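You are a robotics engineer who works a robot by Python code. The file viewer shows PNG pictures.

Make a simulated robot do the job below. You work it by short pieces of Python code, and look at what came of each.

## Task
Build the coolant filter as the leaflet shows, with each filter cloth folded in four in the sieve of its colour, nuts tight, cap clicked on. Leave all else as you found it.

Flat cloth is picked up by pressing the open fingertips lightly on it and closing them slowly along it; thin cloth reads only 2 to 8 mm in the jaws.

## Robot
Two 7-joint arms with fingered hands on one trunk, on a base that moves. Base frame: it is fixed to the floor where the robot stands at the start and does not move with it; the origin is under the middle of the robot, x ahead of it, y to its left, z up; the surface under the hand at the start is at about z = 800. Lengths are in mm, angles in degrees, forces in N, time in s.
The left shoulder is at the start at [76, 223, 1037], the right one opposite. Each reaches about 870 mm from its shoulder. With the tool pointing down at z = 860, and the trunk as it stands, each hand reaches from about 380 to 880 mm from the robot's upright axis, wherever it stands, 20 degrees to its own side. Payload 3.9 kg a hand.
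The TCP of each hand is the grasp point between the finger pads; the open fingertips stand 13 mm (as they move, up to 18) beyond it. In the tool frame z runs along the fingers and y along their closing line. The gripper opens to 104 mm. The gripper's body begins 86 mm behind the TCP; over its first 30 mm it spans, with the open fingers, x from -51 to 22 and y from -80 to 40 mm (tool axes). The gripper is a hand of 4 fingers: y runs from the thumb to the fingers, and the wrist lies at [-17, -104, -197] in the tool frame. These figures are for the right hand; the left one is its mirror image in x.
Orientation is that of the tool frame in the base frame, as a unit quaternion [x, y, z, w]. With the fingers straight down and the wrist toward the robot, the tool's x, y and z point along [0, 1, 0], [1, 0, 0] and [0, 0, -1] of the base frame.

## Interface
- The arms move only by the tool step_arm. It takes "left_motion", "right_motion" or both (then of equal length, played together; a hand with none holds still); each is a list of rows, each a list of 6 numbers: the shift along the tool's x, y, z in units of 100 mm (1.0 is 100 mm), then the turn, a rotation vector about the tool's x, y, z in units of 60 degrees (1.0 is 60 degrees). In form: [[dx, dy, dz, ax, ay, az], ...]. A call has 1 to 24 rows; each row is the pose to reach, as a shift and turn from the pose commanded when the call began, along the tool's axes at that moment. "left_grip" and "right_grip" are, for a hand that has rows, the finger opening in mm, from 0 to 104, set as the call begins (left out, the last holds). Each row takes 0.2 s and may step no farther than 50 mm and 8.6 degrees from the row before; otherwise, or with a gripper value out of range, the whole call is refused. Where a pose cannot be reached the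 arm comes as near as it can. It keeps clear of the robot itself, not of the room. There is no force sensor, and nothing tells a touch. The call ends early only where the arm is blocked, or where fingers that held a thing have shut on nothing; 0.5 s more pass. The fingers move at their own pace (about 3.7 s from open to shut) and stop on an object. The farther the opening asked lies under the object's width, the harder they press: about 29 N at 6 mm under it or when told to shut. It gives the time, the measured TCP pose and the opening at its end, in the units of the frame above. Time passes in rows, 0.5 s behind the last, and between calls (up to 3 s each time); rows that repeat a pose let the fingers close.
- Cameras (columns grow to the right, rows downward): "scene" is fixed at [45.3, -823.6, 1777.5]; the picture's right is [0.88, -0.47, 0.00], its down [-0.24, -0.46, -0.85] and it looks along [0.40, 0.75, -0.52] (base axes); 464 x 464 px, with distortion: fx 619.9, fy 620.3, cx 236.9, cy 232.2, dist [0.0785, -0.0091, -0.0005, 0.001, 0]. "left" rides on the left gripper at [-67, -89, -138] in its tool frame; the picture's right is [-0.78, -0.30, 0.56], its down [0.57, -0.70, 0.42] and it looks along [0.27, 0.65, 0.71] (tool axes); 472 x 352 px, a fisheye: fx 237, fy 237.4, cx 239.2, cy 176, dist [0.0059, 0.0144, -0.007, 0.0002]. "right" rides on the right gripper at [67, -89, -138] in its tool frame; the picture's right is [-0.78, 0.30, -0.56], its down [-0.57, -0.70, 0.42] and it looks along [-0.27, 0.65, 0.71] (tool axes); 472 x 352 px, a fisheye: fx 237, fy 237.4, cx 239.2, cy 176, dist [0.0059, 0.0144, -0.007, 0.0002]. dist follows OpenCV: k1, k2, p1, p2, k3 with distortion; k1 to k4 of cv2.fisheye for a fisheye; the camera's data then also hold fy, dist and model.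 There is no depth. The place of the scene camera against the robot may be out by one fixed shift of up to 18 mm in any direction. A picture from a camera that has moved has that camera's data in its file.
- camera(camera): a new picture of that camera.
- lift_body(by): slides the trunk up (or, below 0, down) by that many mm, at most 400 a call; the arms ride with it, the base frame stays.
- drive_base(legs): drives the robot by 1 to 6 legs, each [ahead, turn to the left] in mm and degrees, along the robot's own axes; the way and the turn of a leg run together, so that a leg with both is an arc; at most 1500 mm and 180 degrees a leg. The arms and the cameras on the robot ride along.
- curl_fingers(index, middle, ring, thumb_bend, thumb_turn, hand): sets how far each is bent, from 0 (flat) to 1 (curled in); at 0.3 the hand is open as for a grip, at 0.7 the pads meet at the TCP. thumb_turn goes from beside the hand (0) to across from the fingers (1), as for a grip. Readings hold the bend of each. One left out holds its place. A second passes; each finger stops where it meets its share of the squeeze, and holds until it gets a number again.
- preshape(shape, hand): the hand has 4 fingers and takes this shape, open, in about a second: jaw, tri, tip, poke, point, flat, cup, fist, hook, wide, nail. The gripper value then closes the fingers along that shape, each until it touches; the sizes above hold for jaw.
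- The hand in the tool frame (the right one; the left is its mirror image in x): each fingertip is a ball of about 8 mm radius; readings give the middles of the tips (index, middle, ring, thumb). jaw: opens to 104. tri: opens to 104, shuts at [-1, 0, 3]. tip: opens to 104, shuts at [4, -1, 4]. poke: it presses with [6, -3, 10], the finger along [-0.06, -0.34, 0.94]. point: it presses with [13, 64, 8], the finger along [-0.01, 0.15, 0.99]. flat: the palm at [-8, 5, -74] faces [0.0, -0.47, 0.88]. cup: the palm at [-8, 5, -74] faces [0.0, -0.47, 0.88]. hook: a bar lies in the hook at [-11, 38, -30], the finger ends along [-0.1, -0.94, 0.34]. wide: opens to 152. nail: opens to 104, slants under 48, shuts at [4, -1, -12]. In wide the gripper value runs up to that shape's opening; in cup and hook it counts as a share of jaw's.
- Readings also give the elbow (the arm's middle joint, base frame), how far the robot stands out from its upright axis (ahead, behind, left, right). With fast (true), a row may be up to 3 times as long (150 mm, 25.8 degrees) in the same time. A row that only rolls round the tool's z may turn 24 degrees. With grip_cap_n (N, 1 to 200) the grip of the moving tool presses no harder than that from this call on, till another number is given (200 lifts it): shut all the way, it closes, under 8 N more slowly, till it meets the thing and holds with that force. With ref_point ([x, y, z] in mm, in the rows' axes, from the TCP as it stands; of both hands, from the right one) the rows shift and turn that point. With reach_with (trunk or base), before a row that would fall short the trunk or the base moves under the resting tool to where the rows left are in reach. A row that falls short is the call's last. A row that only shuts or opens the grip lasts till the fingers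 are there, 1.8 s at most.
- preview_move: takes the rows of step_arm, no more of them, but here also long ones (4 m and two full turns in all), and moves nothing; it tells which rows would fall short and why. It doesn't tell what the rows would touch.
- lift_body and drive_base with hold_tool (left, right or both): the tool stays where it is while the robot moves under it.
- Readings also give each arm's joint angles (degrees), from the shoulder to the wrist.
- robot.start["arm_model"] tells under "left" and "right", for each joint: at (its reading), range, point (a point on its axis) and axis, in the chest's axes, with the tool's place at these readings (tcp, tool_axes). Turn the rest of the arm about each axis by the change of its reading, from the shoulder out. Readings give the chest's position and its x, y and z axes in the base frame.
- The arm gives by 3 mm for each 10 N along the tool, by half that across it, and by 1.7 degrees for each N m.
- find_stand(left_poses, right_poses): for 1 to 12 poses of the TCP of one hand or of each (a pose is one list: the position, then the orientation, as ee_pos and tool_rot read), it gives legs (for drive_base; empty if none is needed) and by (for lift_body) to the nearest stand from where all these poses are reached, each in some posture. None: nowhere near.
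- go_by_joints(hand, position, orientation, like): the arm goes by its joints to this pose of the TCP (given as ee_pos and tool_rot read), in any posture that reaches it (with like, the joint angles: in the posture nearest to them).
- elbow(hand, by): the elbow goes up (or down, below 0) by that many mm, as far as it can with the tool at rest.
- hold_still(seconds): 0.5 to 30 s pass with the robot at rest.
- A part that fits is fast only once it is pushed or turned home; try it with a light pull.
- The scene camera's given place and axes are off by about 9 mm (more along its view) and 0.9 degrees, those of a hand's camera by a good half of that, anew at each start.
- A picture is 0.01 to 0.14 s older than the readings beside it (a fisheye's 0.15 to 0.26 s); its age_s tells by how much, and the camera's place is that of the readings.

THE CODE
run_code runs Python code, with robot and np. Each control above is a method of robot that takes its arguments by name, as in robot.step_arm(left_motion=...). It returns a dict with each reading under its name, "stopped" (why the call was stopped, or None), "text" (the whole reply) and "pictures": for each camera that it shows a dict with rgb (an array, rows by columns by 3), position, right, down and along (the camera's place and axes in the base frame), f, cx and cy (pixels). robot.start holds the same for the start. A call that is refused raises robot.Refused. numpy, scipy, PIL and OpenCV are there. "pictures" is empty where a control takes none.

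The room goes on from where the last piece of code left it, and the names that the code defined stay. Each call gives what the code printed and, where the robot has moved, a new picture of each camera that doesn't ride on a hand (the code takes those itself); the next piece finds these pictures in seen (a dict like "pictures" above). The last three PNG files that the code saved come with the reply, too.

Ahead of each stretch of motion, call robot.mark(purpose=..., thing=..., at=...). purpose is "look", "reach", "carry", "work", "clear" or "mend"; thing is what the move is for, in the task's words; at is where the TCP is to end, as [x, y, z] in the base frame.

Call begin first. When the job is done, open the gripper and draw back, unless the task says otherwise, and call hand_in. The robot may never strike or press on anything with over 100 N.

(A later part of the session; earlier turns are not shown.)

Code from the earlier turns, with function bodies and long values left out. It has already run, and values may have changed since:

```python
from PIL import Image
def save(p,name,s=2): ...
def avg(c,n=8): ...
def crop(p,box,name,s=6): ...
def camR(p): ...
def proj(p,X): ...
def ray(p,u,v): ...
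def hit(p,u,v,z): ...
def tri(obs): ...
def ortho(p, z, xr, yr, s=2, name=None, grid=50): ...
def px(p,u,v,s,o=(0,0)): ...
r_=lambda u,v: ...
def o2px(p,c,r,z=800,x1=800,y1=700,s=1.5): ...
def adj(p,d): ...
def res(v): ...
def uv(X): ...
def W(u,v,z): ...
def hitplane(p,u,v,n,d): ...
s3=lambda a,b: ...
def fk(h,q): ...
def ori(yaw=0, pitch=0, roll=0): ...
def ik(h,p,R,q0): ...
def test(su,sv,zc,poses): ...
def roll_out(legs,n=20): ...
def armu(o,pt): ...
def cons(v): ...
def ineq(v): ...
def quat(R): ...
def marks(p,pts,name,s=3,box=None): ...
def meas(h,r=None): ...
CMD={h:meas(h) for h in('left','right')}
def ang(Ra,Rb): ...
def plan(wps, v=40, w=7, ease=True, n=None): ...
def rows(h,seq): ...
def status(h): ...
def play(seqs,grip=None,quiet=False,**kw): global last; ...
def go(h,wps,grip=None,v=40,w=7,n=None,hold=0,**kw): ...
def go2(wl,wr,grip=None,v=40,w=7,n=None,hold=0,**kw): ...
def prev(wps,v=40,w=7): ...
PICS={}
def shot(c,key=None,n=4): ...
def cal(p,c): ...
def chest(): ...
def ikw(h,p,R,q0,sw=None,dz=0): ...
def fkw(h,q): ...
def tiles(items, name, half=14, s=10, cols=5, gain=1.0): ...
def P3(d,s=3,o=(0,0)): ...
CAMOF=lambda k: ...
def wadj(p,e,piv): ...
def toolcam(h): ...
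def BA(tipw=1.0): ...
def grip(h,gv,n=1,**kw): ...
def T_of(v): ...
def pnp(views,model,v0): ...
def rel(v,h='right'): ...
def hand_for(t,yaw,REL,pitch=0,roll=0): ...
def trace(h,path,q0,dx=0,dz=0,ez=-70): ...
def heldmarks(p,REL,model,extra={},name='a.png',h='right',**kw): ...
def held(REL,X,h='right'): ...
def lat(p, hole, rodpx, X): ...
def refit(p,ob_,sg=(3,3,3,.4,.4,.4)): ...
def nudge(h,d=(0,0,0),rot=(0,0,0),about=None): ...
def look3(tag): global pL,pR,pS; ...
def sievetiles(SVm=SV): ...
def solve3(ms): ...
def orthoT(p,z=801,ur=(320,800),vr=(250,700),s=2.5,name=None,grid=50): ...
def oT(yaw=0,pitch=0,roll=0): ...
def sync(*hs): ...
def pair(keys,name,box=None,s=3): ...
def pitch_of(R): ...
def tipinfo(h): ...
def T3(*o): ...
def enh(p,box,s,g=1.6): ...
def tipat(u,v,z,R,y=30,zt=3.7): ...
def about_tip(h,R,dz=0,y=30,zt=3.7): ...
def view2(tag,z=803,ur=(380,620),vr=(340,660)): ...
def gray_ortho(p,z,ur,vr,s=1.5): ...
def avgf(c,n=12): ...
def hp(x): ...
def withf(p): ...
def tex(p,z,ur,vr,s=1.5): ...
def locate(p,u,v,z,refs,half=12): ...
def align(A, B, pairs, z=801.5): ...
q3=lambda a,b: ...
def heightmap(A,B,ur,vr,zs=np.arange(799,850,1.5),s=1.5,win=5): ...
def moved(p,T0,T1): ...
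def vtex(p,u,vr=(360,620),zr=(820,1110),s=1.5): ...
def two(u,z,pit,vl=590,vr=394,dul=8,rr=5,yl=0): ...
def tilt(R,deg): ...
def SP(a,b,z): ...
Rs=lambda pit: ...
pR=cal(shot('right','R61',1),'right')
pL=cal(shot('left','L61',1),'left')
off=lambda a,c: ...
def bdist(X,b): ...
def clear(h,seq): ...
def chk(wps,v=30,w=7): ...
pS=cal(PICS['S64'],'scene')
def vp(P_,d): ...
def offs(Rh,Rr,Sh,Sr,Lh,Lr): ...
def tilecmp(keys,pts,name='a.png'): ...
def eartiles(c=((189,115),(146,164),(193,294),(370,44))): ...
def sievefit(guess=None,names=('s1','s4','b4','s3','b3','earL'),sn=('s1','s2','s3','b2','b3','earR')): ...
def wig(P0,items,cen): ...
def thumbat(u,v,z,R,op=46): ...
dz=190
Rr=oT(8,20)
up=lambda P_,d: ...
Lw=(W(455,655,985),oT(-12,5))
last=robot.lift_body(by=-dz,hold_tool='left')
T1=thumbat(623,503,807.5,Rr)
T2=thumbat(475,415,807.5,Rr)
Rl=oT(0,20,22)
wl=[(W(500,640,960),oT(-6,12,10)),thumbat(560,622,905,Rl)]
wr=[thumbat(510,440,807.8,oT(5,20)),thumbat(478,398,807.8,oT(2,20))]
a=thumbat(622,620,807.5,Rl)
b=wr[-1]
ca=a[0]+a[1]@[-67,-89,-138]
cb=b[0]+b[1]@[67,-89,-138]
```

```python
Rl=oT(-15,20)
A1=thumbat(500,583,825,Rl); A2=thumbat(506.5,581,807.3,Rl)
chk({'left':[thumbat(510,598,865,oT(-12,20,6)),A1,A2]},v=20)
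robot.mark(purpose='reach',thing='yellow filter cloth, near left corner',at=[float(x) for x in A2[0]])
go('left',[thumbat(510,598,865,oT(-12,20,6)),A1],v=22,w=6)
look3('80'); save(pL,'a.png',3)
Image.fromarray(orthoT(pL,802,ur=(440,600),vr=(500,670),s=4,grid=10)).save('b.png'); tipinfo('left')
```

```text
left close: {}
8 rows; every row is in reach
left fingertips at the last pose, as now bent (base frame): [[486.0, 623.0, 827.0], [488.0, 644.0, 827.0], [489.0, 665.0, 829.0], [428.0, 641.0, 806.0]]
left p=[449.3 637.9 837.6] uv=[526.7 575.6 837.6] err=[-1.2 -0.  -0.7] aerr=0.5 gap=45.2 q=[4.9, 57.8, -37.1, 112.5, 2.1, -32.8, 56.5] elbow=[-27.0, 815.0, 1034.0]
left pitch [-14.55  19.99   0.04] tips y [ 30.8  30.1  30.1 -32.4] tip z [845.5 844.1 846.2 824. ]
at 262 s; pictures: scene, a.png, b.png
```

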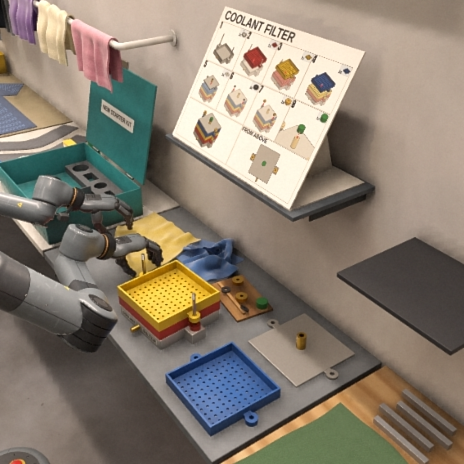

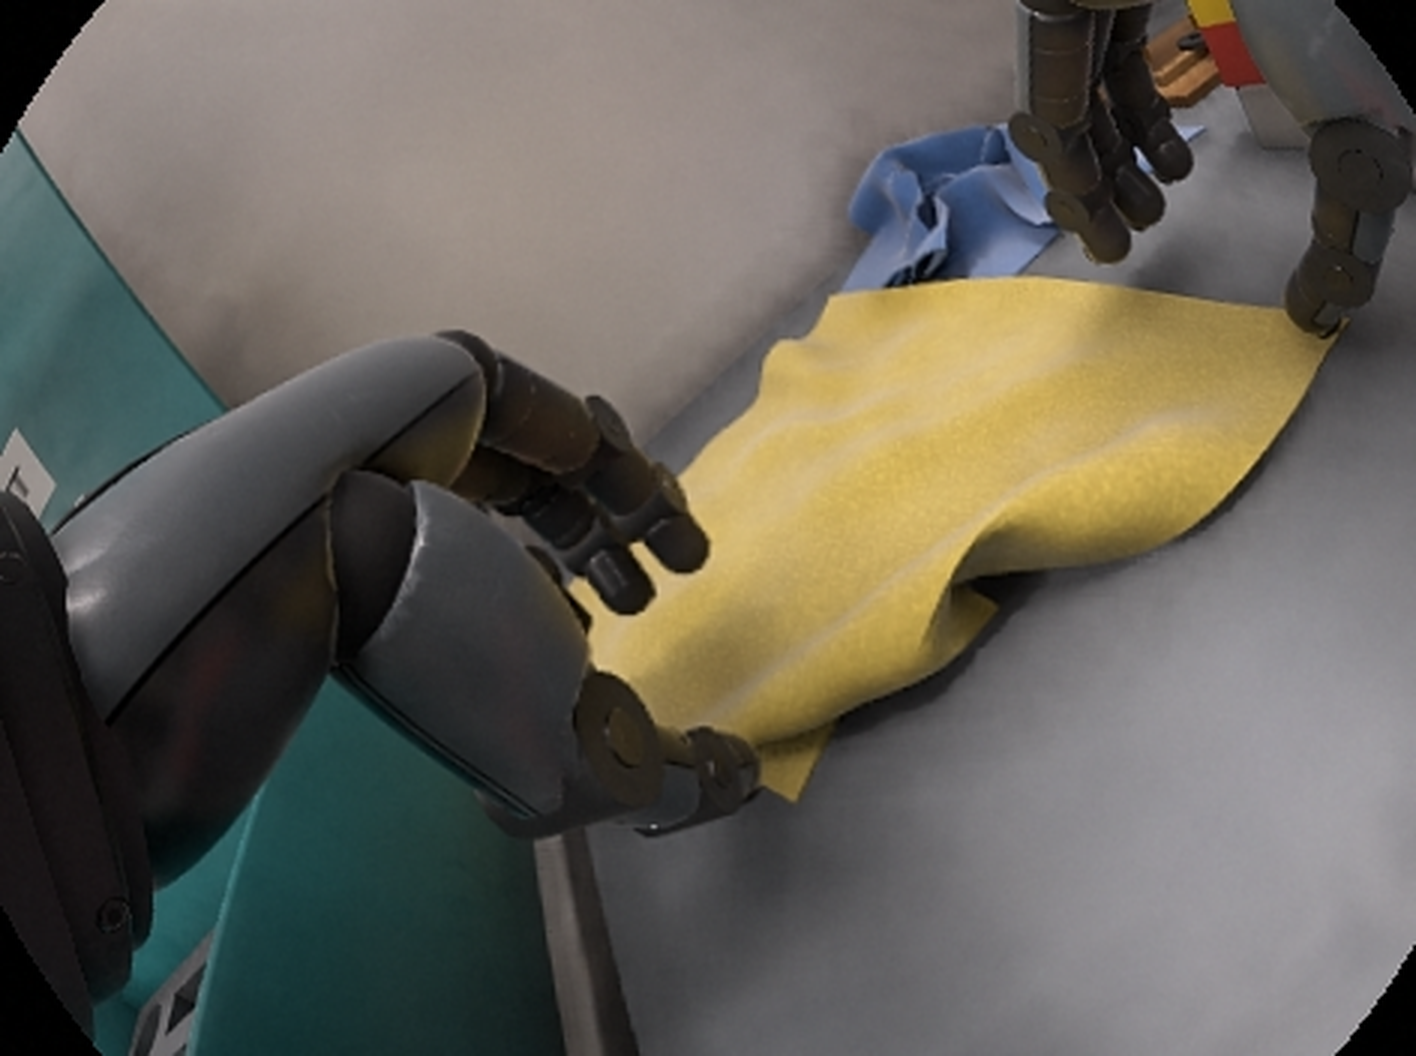

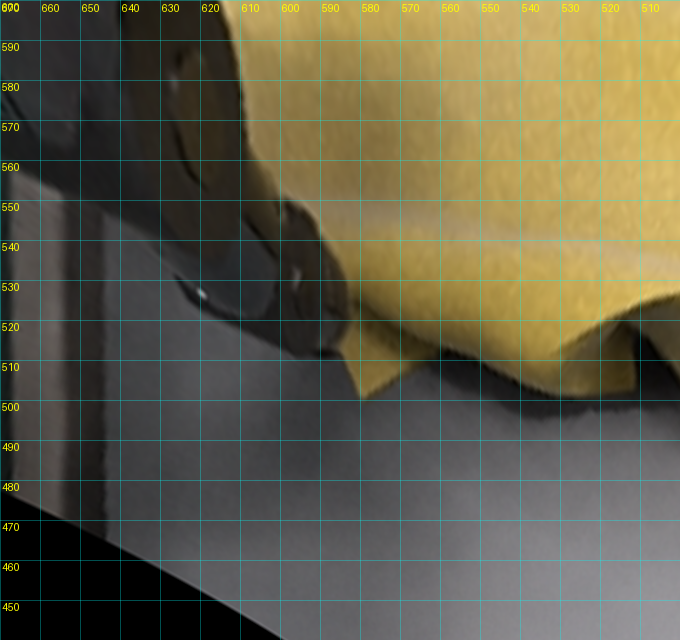

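```python
A2=thumbat(509,578.5,808,Rl)
go('left',[thumbat(504,579,814,Rl),A2],v=6,hold=0); tipinfo('left')
wl=[thumbat(470,598,807.6,Rl),thumbat(440,612,807.6,oT(-10,20)),thumbat(422,619,807.6,oT(-6,20))]
wr=[thumbat(462,396,807.8,oT(2,20)),thumbat(440,394,807.8,oT(2,20)),thumbat(422,393,807.8,oT(2,20))]
chk({'left':wl,'right':wr},v=14,w=5)
robot.mark(purpose='work',thing='yellow filter cloth, spread it',at=[float(x) for x in wl[-1][0]])
go2(wl,wr,v=14,w=5); tipinfo('left'); tipinfo('right')
look3('81'); pair(['L81','R81'],'a.png',(0,0,472,352),2)
a=orthoT(pL,802,ur=(380,720),vr=(350,670),s=2.3,grid=20); b=orthoT(pR,802,ur=(380,720),vr=(350,670),s=2.3,grid=20)
Image.fromarray(np.hstack([a,b])).save('b.png')
```

```text
left p=[458.3 634.1 824.1] uv=[535.2 570.7 824.1] err=[-1.7 -0.5  2.8] aerr=0.5 gap=45.6 q=[6.5, 55.0, -38.3, 108.9, 1.3, -32.0, 55.7] elbow=[-18.9, 807.1, 1023.1]
left pitch [-14.54  19.92  -0.05] tips y [ 30.8  30.1  30.1 -30.7] tip z [832.  830.6 832.6 810.7]
left close: {('flange', 'teal'): 7}
right close: {}
8 rows; every row is in reach
left fingertips at the last pose, as now bent (base frame): [[399.0, 659.0, 827.0], [398.0, 680.0, 827.0], [396.0, 701.0, 830.0], [340.0, 667.0, 807.0]]
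right fingertips at the last pose, as now bent (base frame): [[426.0, 463.0, 827.0], [429.0, 443.0, 827.0], [431.0, 422.0, 830.0], [369.0, 444.0, 806.0]]
left p=[368.6 667.3 824.8] uv=[450.4 615.1 824.8] err=[-0.2 -1.   3.9] aerr=0.2 gap=46.6 q=[-16.0, 55.7, -26.6, 121.0, -12.5, -34.9, 63.8] elbow=[-116.0, 802.1, 1030.0]
right p=[397.1 448.9 823.9] uv=[450.9 394.8 823.9] err=[-0.1  0.8  2.8] aerr=0.3 gap=46.6 q=[37.7, 28.4, -82.1, 105.4, -17.6, -79.3, 94.3] elbow=[199.9, 62.0, 997.3]
left pitch [-5.8  20.04 -0.1 ] tips y [ 30.8  30.1  30.1 -32.5] tip z [832.7 831.3 833.4 810.9]
right pitch [ 1.79 20.03  0.29] tips y [ 31.   30.4  30.7 -32.2] tip z [830.6 830.9 833.6 809.6]
at 266 s; pictures: scene, a.png, b.png
```

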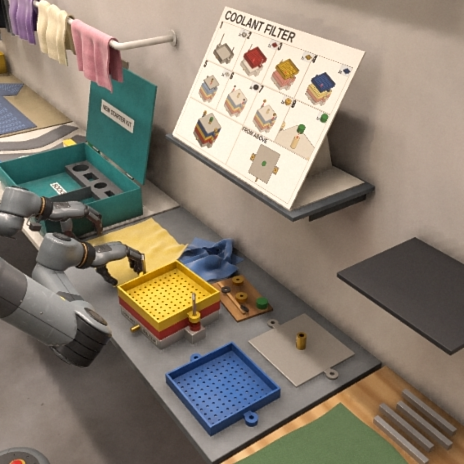

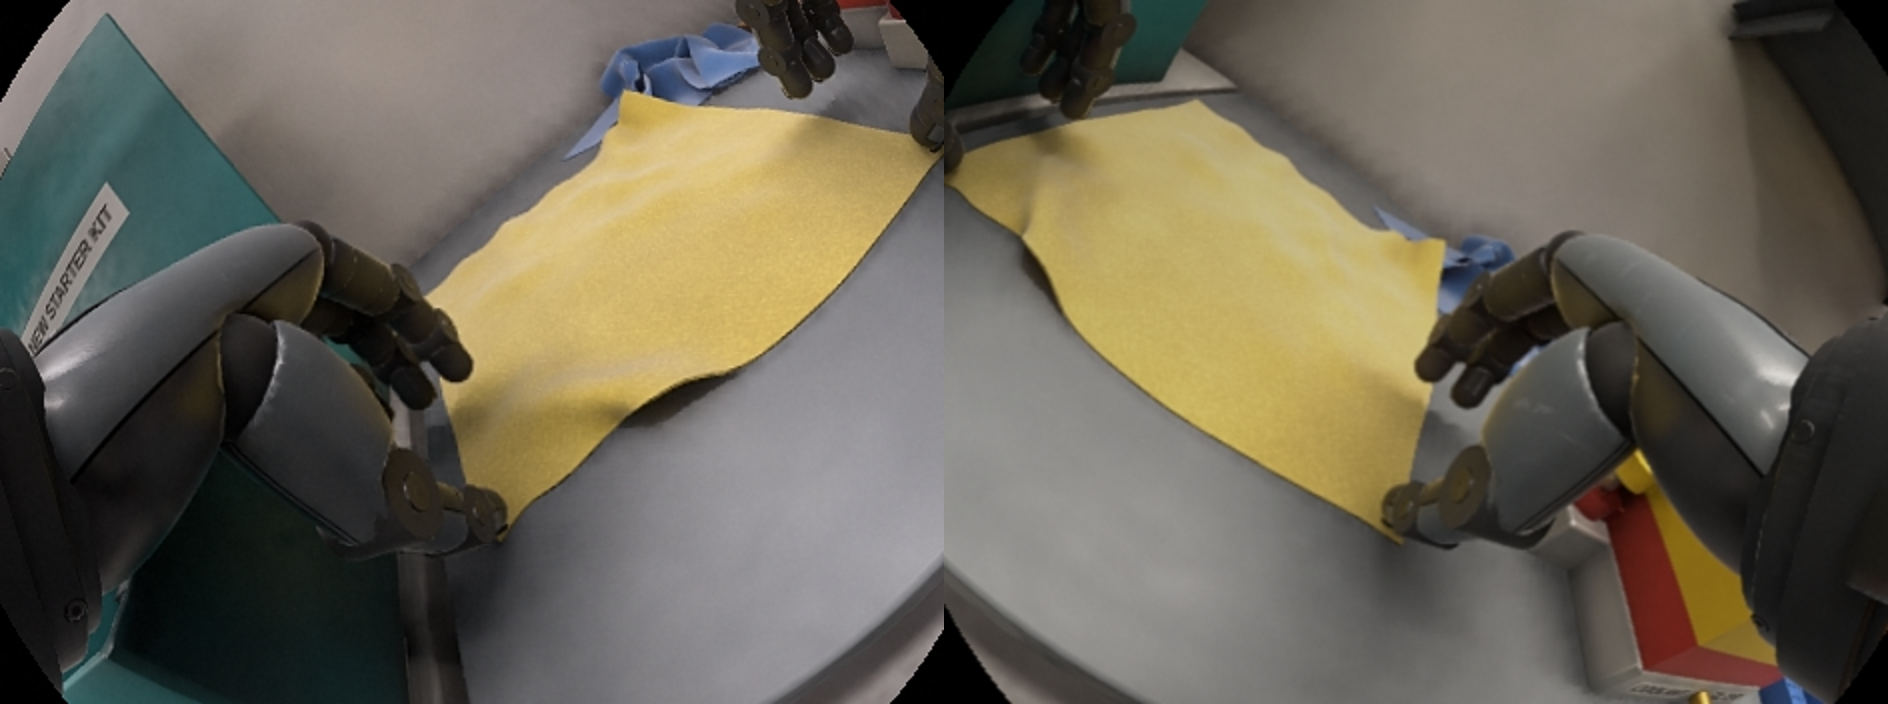

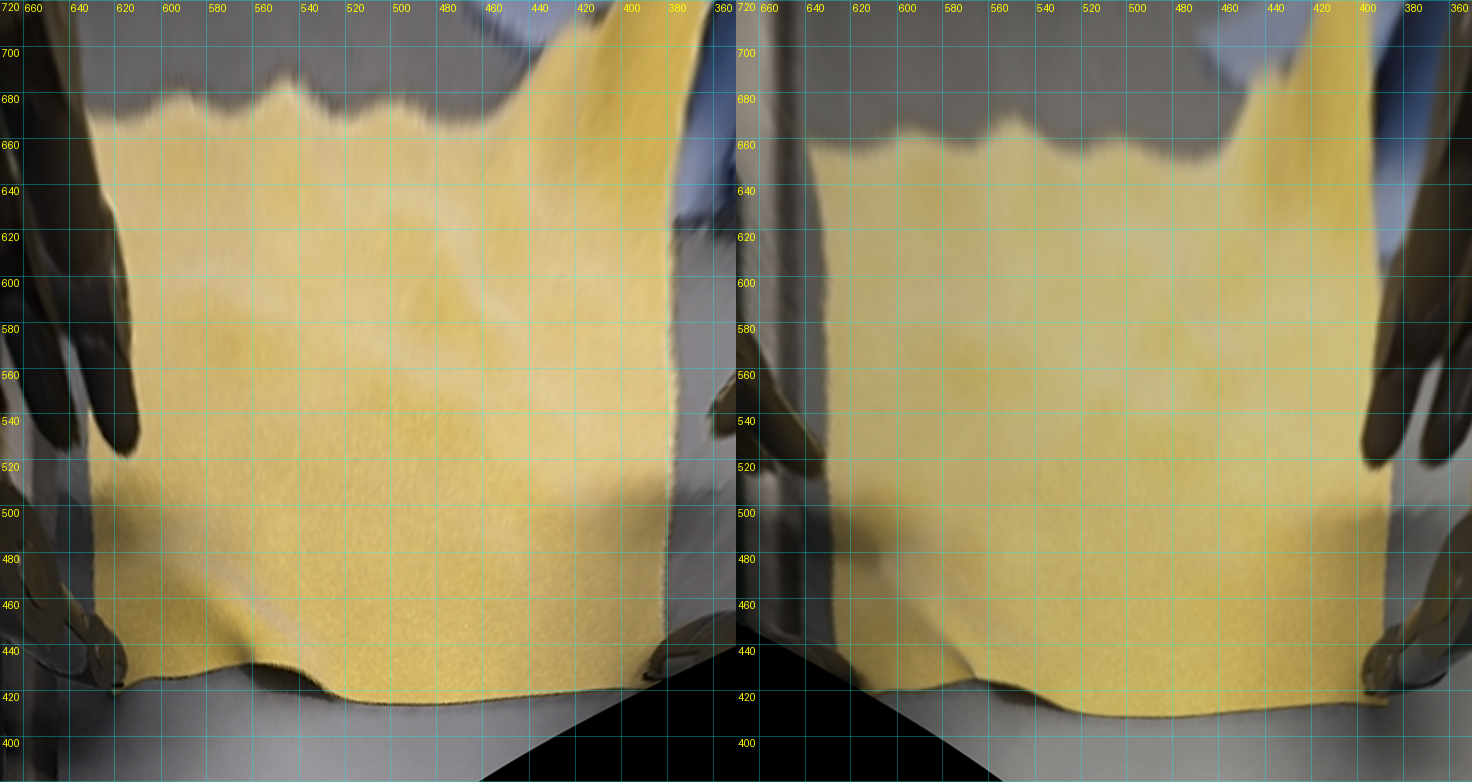

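```python
R57=cal(PICS['R57'],'right'); R58=cal(PICS['R58'],'right'); L57=cal(PICS['L57'],'left'); L58=cal(PICS['L58'],'left')
print('thumb half, fold corner',uv(hit(*px(R57,280,1027,3),806)),uv(hit(*px(R58,367,1000,3),806)))
print('thumb half, open corner',uv(hit(*px(L57,968,299,3),804)),uv(hit(*px(L58,963,333,3),804)), uv(hit(*px(R58,833,1046,3),804)))
print('thumb half fold corner L',uv(hit(*px(L57,1152,343,3),806)),uv(hit(*px(L58,1115,354,3),806)))
print('finger half open',uv(hit(*px(L57,738,628,3),803)),uv(hit(*px(L58,768,602,3),803)))
print('finger half fold',uv(hit(*px(L57,870,742,3),806)),uv(hit(*px(L58,922,698,3),806)))
```

```text
thumb half, fold corner [435.4 379.5 806. ] [450.1 395.2 806. ]
thumb half, open corner [557.7 376.1 804. ] [546.3 401.5 804. ] [565.2 415.3 804. ]
thumb half fold corner L [436.  370.5 806. ] [452.  385.1 806. ]
finger half open [558.5 620.6 803. ] [551.6 598.9 803. ]
finger half fold [450.4 623.9 806. ] [441.6 592.6 806. ]
at 266 s; pictures: none, as the robot has not moved
```

```python
PL=(W(542,609,808.5),oT(0,0.5)); PR=(W(536,405,809),oT(0,0.5))
wl=[up(CMD['left'],12),(W(500,611,842),oT(-3,8)),up(PL,11)]
wr=[up(CMD['right'],12),(W(496,401,842),oT(0,8)),up(PR,11)]
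chk({'left':wl,'right':wr},v=22,w=6)
robot.mark(purpose='reach',thing='yellow filter cloth, middles of the side edges',at=[float(x) for x in PR[0]])
go2(wl,wr,v=22,w=6,hold=1); tipinfo('left'); tipinfo('right')
look3('82'); pair(['L82','R82'],'a.png',(0,0,472,352),2)
a=orthoT(pL,802,ur=(380,720),vr=(350,670),s=2.3,grid=20); b=orthoT(pR,802,ur=(380,720),vr=(350,670),s=2.3,grid=20)
Image.fromarray(np.hstack([a,b])).save('b.png')
```

```text
left close: {('flange', 'teal'): 15}
right close: {}
7 rows; every row is in reach
left fingertips at the last pose, as now bent (base frame): [[491.0, 667.0, 815.0], [489.0, 688.0, 815.0], [485.0, 709.0, 818.0], [428.0, 669.0, 816.0]]
right fingertips at the last pose, as now bent (base frame): [[510.0, 484.0, 815.0], [512.0, 463.0, 815.0], [515.0, 442.0, 819.0], [449.0, 466.0, 816.0]]
left p=[459.6 673.2 819.1] uv=[541.4 609.3 819.1] err=[-0.6  0.3 -0.4] aerr=0.4 gap=46.6 q=[17.8, 55.5, -39.2, 107.3, 24.9, -58.1, 52.1] elbow=[30.0, 808.7, 1040.1]
right p=[480.5 471.  819.2] uv=[536.5 406.1 819.2] err=[ 0.3  1.2 -0.8] aerr=0.4 gap=45.9 q=[48.4, 20.3, -70.3, 88.0, 14.9, -74.6, 78.7] elbow=[241.0, 118.1, 1027.0]
left pitch [-0.24  0.25  0.07] tips y [ 30.8  30.1  30.1 -32.5] tip z [816.4 815.2 817.5 816.1]
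right pitch [0.24 0.74 0.19] tips y [ 31.   30.4  30.7 -32.2] tip z [815.4 816.  818.8 815.3]
at 268 s; pictures: scene, a.png, b.png
```

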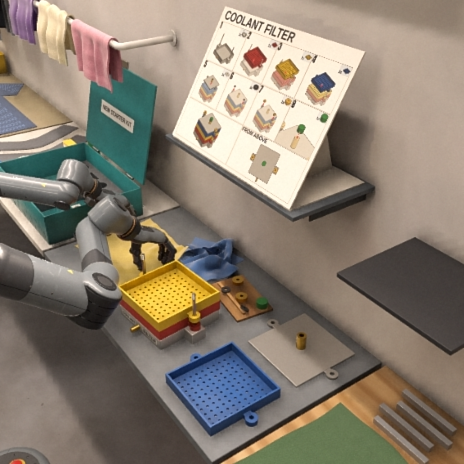

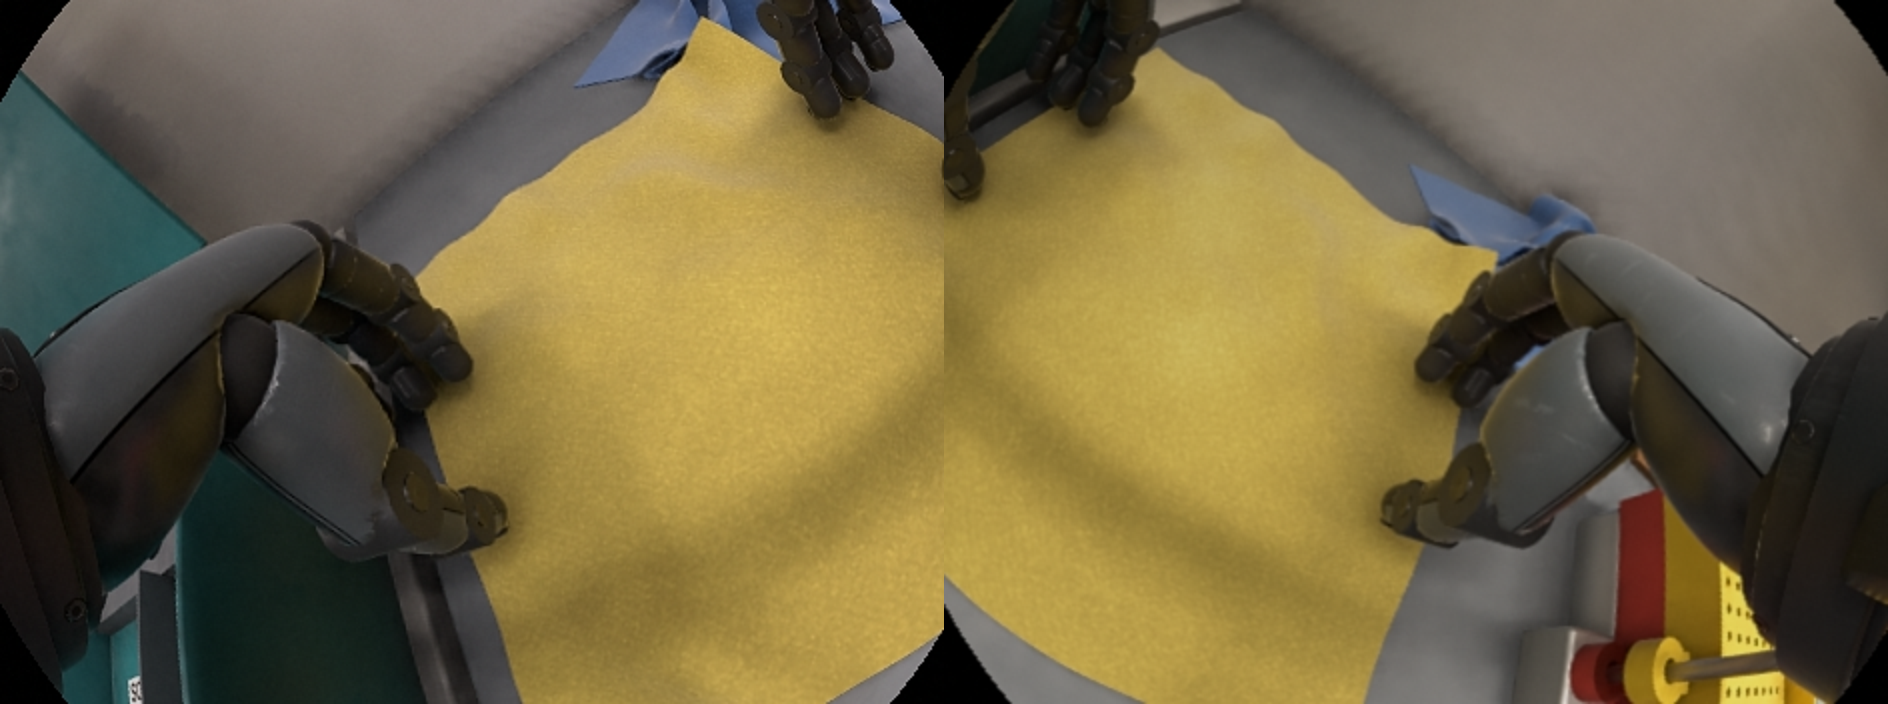

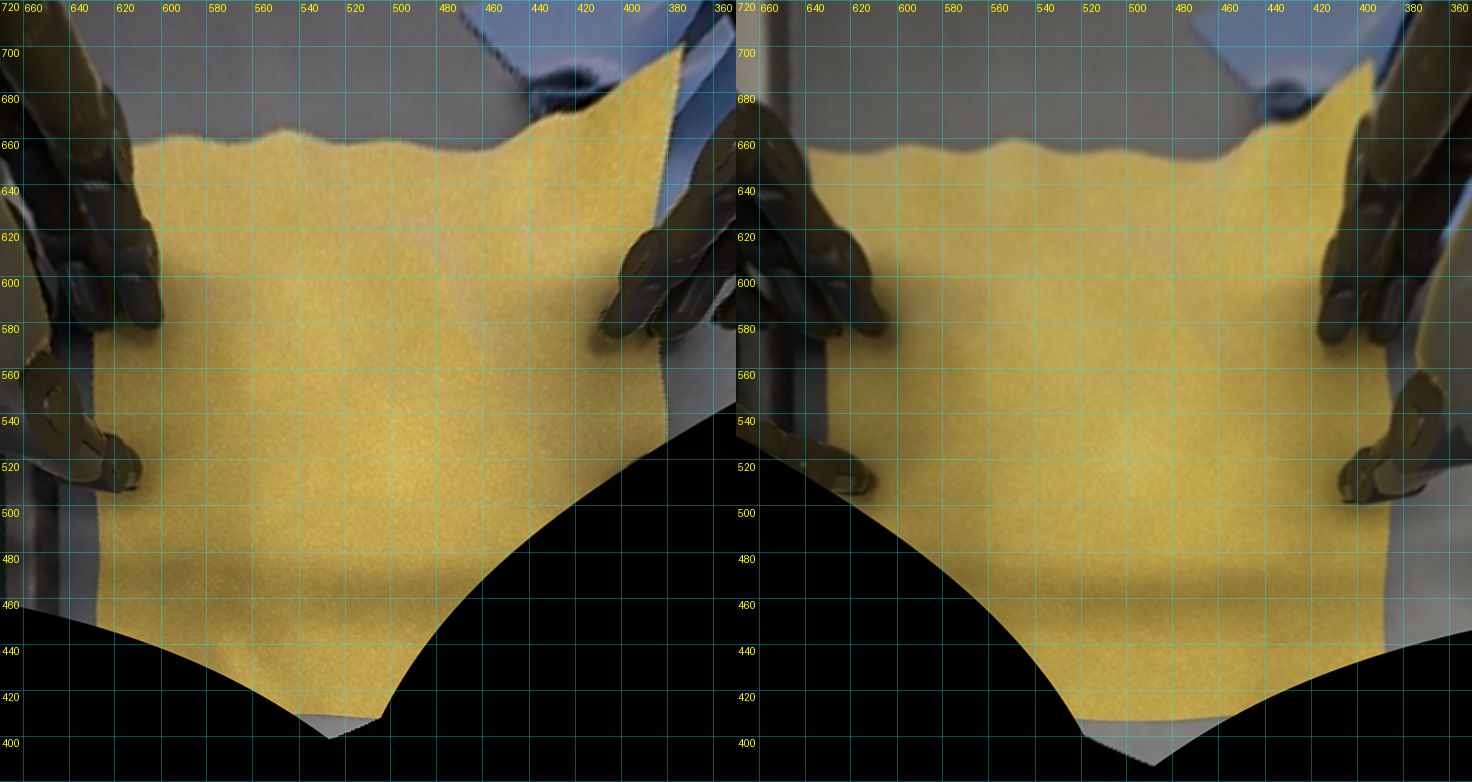

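```python
PL=(W(538.5,608,809),oT(0,0.7)); PR=(W(533.5,406,809),oT(0,0.35))
go2([PL],[PR],n=3,hold=1); tipinfo('left'); tipinfo('right')
grip(['left','right'],0,n=10); tipinfo('left'); tipinfo('right')
look3('83'); pair(['L83','R83'],'a.png',(0,0,472,352),2)
a=orthoT(pL,802,ur=(380,720),vr=(350,670),s=2.3,grid=20); b=orthoT(pR,802,ur=(380,720),vr=(350,670),s=2.3,grid=20)
Image.fromarray(np.hstack([a,b])).save('b.png')
```

```text
left p=[456.5 671.8 813.2] uv=[538.2 608.3 813.2] err=[-0.4  0.3  4.2] aerr=0.3 gap=46.2 q=[17.0, 54.7, -39.5, 106.7, 23.1, -57.6, 52.9] elbow=[28.0, 805.9, 1035.9]
right p=[477.9 470.5 812.7] uv=[533.8 406.  812.7] err=[0.3 0.  3.7] aerr=0.7 gap=45.2 q=[47.8, 20.0, -70.7, 87.2, 14.2, -73.8, 79.0] elbow=[238.9, 119.0, 1024.0]
left pitch [0.24 0.58 0.21] tips y [ 30.8  30.1  30.1 -30.8] tip z [810.7 809.5 811.8 810.3]
right pitch [0.24 0.84 0.43] tips y [ 31.   30.4  30.7 -30.5] tip z [809.  809.5 812.2 809.5]
left p=[456.1 671.3 813.3] uv=[537.7 607.9 813.3] err=[-0.8 -0.2  4.3] aerr=0.3 gap=0.0 q=[16.9, 54.7, -39.4, 106.9, 23.0, -57.6, 53.0] elbow=[27.1, 806.2, 1035.0]
right p=[477.9 470.9 813.9] uv=[533.9 406.4 813.9] err=[0.3 0.4 4.9] aerr=0.5 gap=0.0 q=[48.0, 19.8, -70.6, 87.2, 14.3, -74.0, 78.9] elbow=[238.9, 119.0, 1024.0]
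left pitch [0.24 0.74 0.19] tips y [  3.6   0.6   0.3 -10.3] tip z [809.6 808.9 813.  809.9]
right pitch [0.24 0.74 0.19] tips y [  0.7   4.4   0.1 -12. ] tip z [809.5 808.6 814.  811.9]
at 274 s; pictures: scene, a.png, b.png
```

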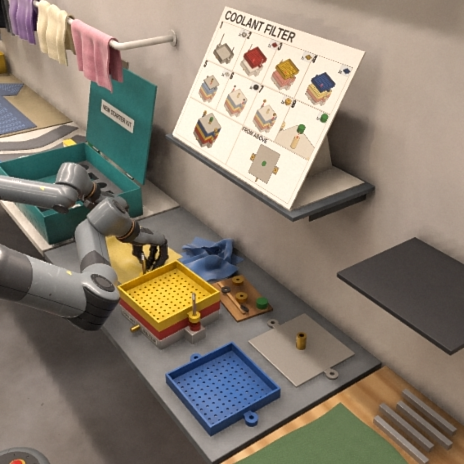

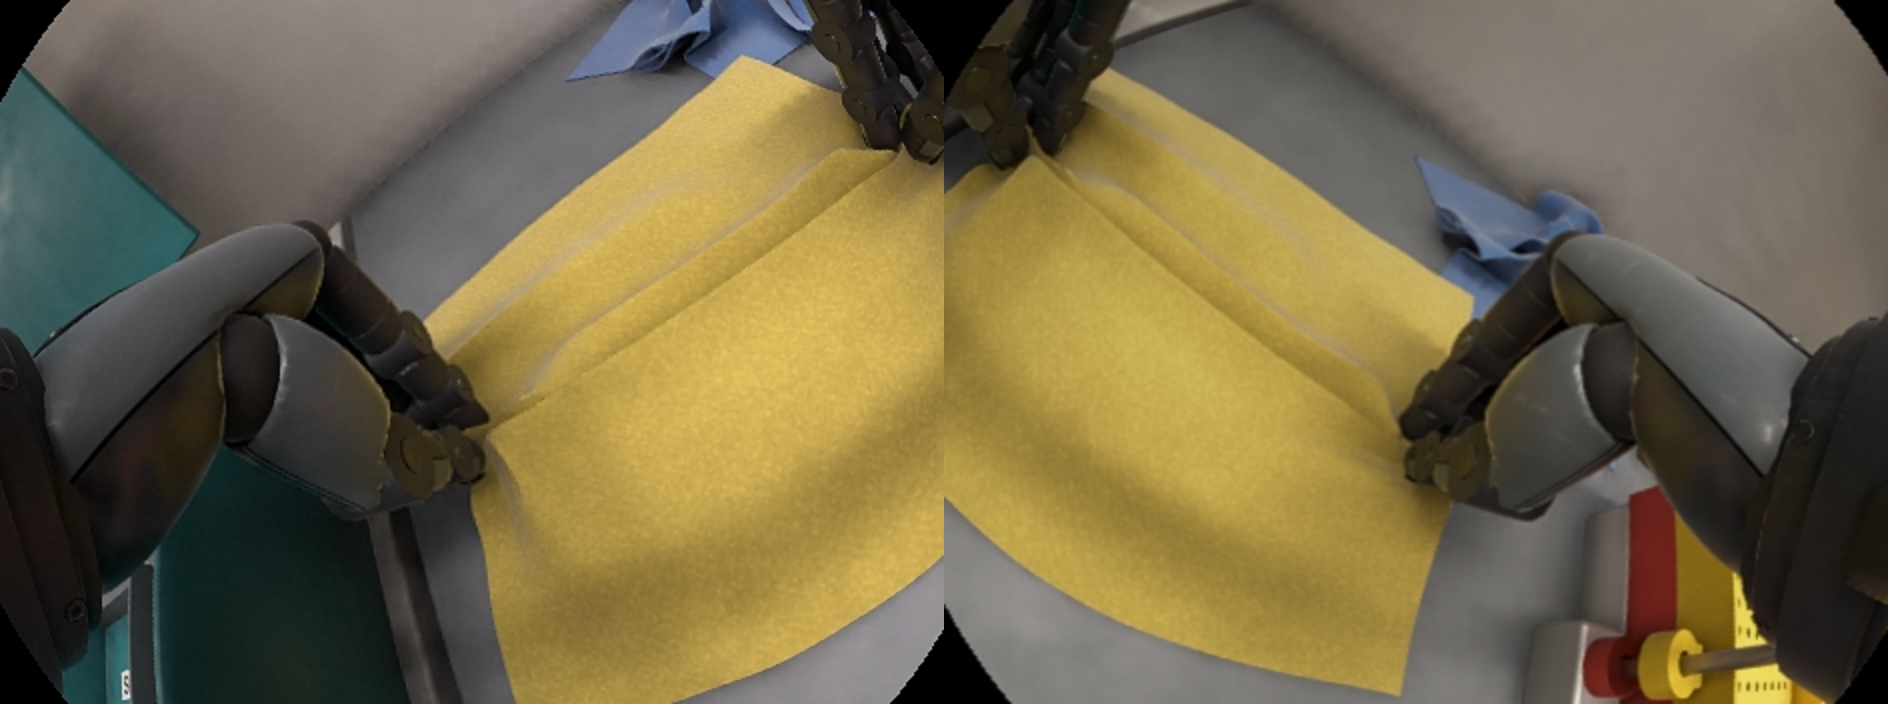

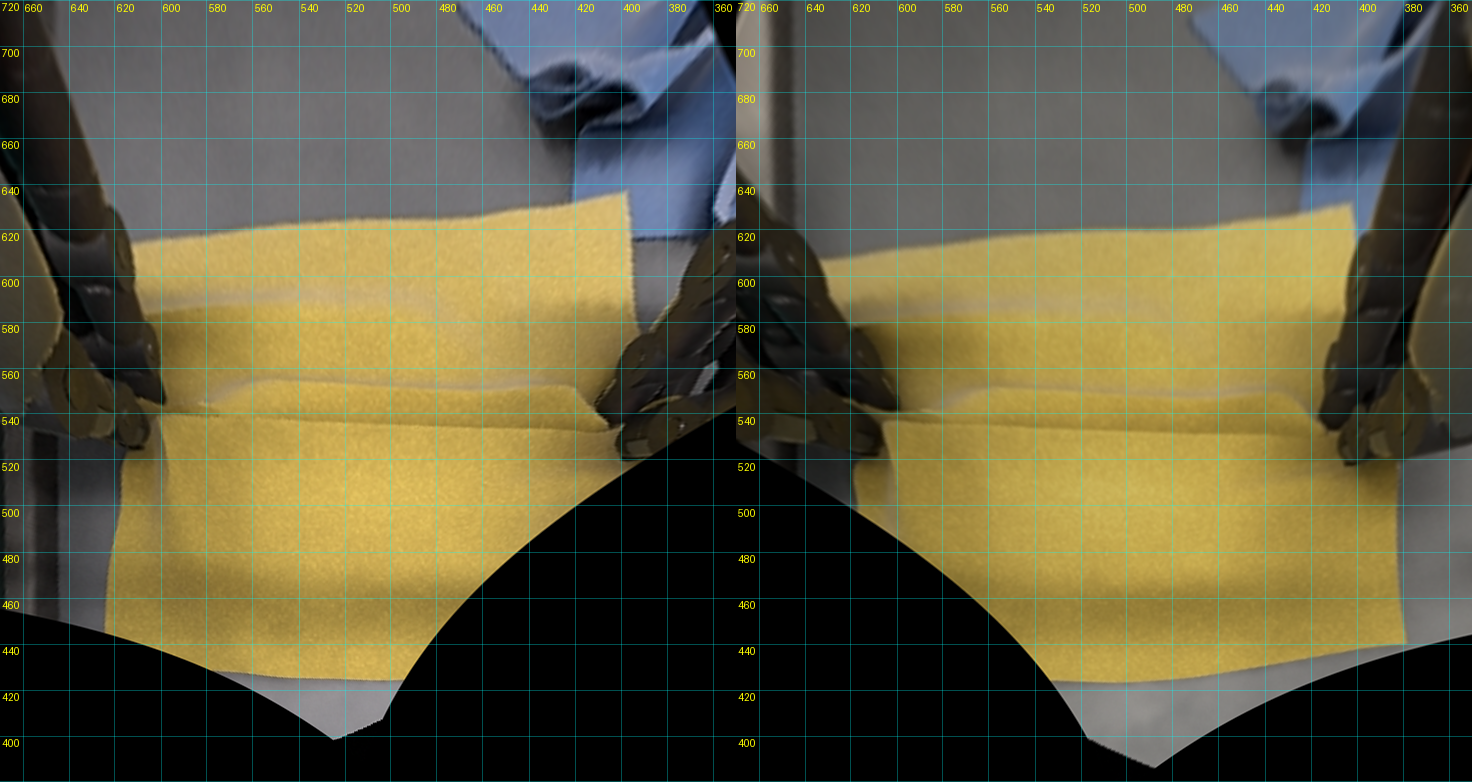

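```python
wl=[up(PL,35),(W(520,607,900),oT(0,-3)),(W(470,606,950),oT(0,-8))]
wr=[up(PR,35),(W(516,406,900),oT(0,-3)),(W(467,406,950),oT(0,-8))]
robot.mark(purpose='work',thing='yellow filter cloth, first fold',at=[float(x) for x in W(520,406,835)])
go2(wl,wr,v=18,w=5,hold=2)
look3('84'); pair(['L84','R84'],'a.png',(0,0,472,352),2); crop(pS,(40,140,220,320),'c.png',6)
```

```text
left p=[388.5 660.6 949.3] uv=[469.3 605.9 949.3] err=[-0.7 -0.2 -0.7] aerr=0.4 gap=0.0 q=[17.8, 69.6, -25.1, 129.7, 48.3, -79.0, 53.6] elbow=[13.9, 846.7, 1106.0]
right p=[411.7 462.7 948.9] uv=[467.2 406.6 948.9] err=[ 0.1  0.7 -1.1] aerr=0.5 gap=0.0 q=[52.4, 22.9, -59.0, 109.5, 29.8, -99.8, 76.1] elbow=[258.0, 111.2, 1051.9]
at 278 s; pictures: scene, a.png, c.png
```

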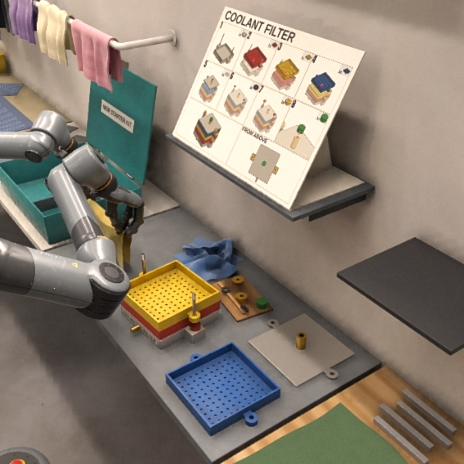

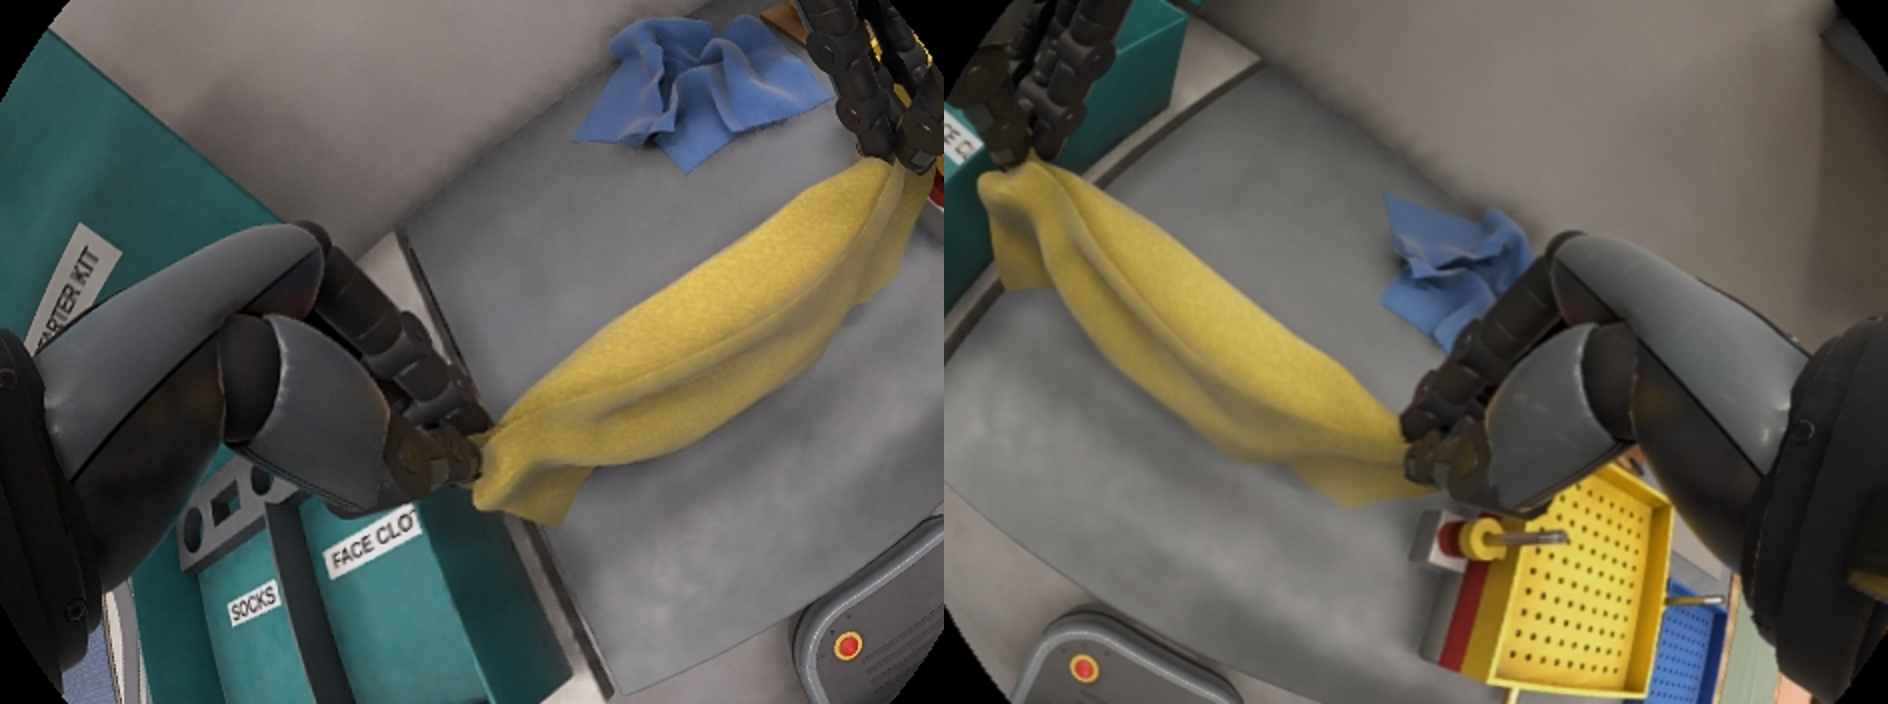

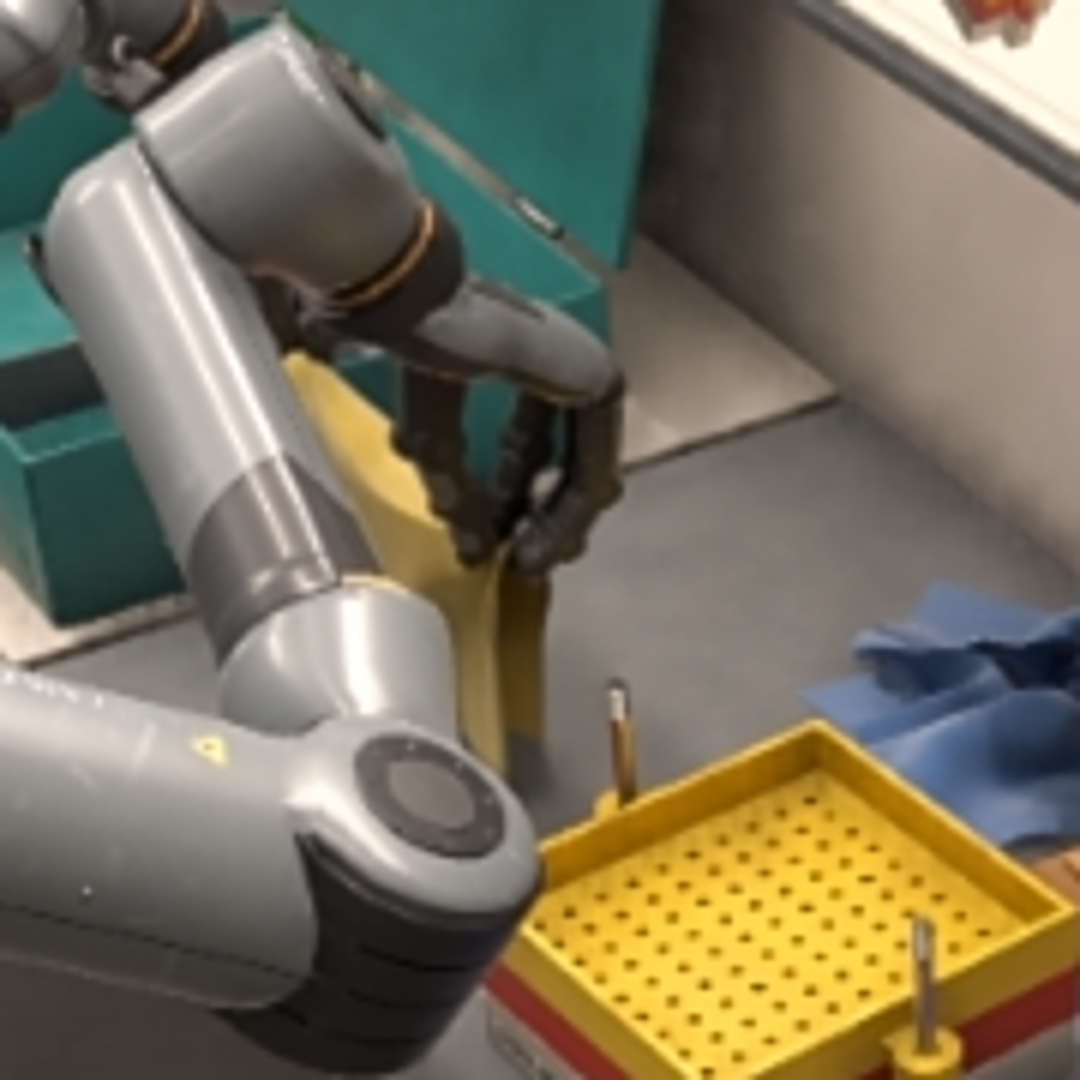

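```python
def both(u,z,pit,vl=606,vr=405,dul=3): return (W(u+dul,vl,z),oT(0,pit)),(W(u,vr,z),oT(0,pit))
pts=[both(540,950,8),both(575,928,18),both(548,893,25),both(495,853,30),both(452,834,30),both(438,831,30)]
wl=[a for a,b in pts]; wr=[b for a,b in pts]
chk({'left':wl,'right':wr},v=17,w=5)
go2(wl,wr,v=17,w=5,hold=1)
look3('85'); pair(['L85','R85'],'a.png',(0,0,472,352),2); crop(pS,(40,160,200,320),'c.png',6)
a=orthoT(pL,803,ur=(400,620),vr=(350,670),s=2.3,grid=20); b=orthoT(pR,803,ur=(400,620),vr=(350,670),s=2.3,grid=20)
Image.fromarray(np.hstack([a,b])).save('b.png')
```

```text
left close: {}
right close: {}
18 rows; every row is in reach
left fingertips at the last pose, as now bent (base frame): [[365.0, 651.0, 829.0], [361.0, 668.0, 828.0], [356.0, 686.0, 830.0], [353.0, 658.0, 824.0]]
right fingertips at the last pose, as now bent (base frame): [[385.0, 465.0, 827.0], [391.0, 448.0, 828.0], [387.0, 429.0, 830.0], [375.0, 455.0, 822.0]]
left p=[359.9 657.2 830.7] uv=[440.5 606.1 830.7] err=[-0.5  0.1 -0.3] aerr=0.5 gap=0.0 q=[-22.7, 45.3, -25.0, 118.9, -40.1, -32.8, 78.9] elbow=[-150.9, 761.0, 998.8]
right p=[383.2 457.7 829.7] uv=[438.3 405.3 829.7] err=[ 0.2  0.3 -1.3] aerr=0.1 gap=0.0 q=[37.9, 25.8, -88.0, 102.7, -29.7, -84.8, 101.7] elbow=[198.0, 74.9, 990.1]
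at 285 s; pictures: scene, a.png, c.png, b.png
```

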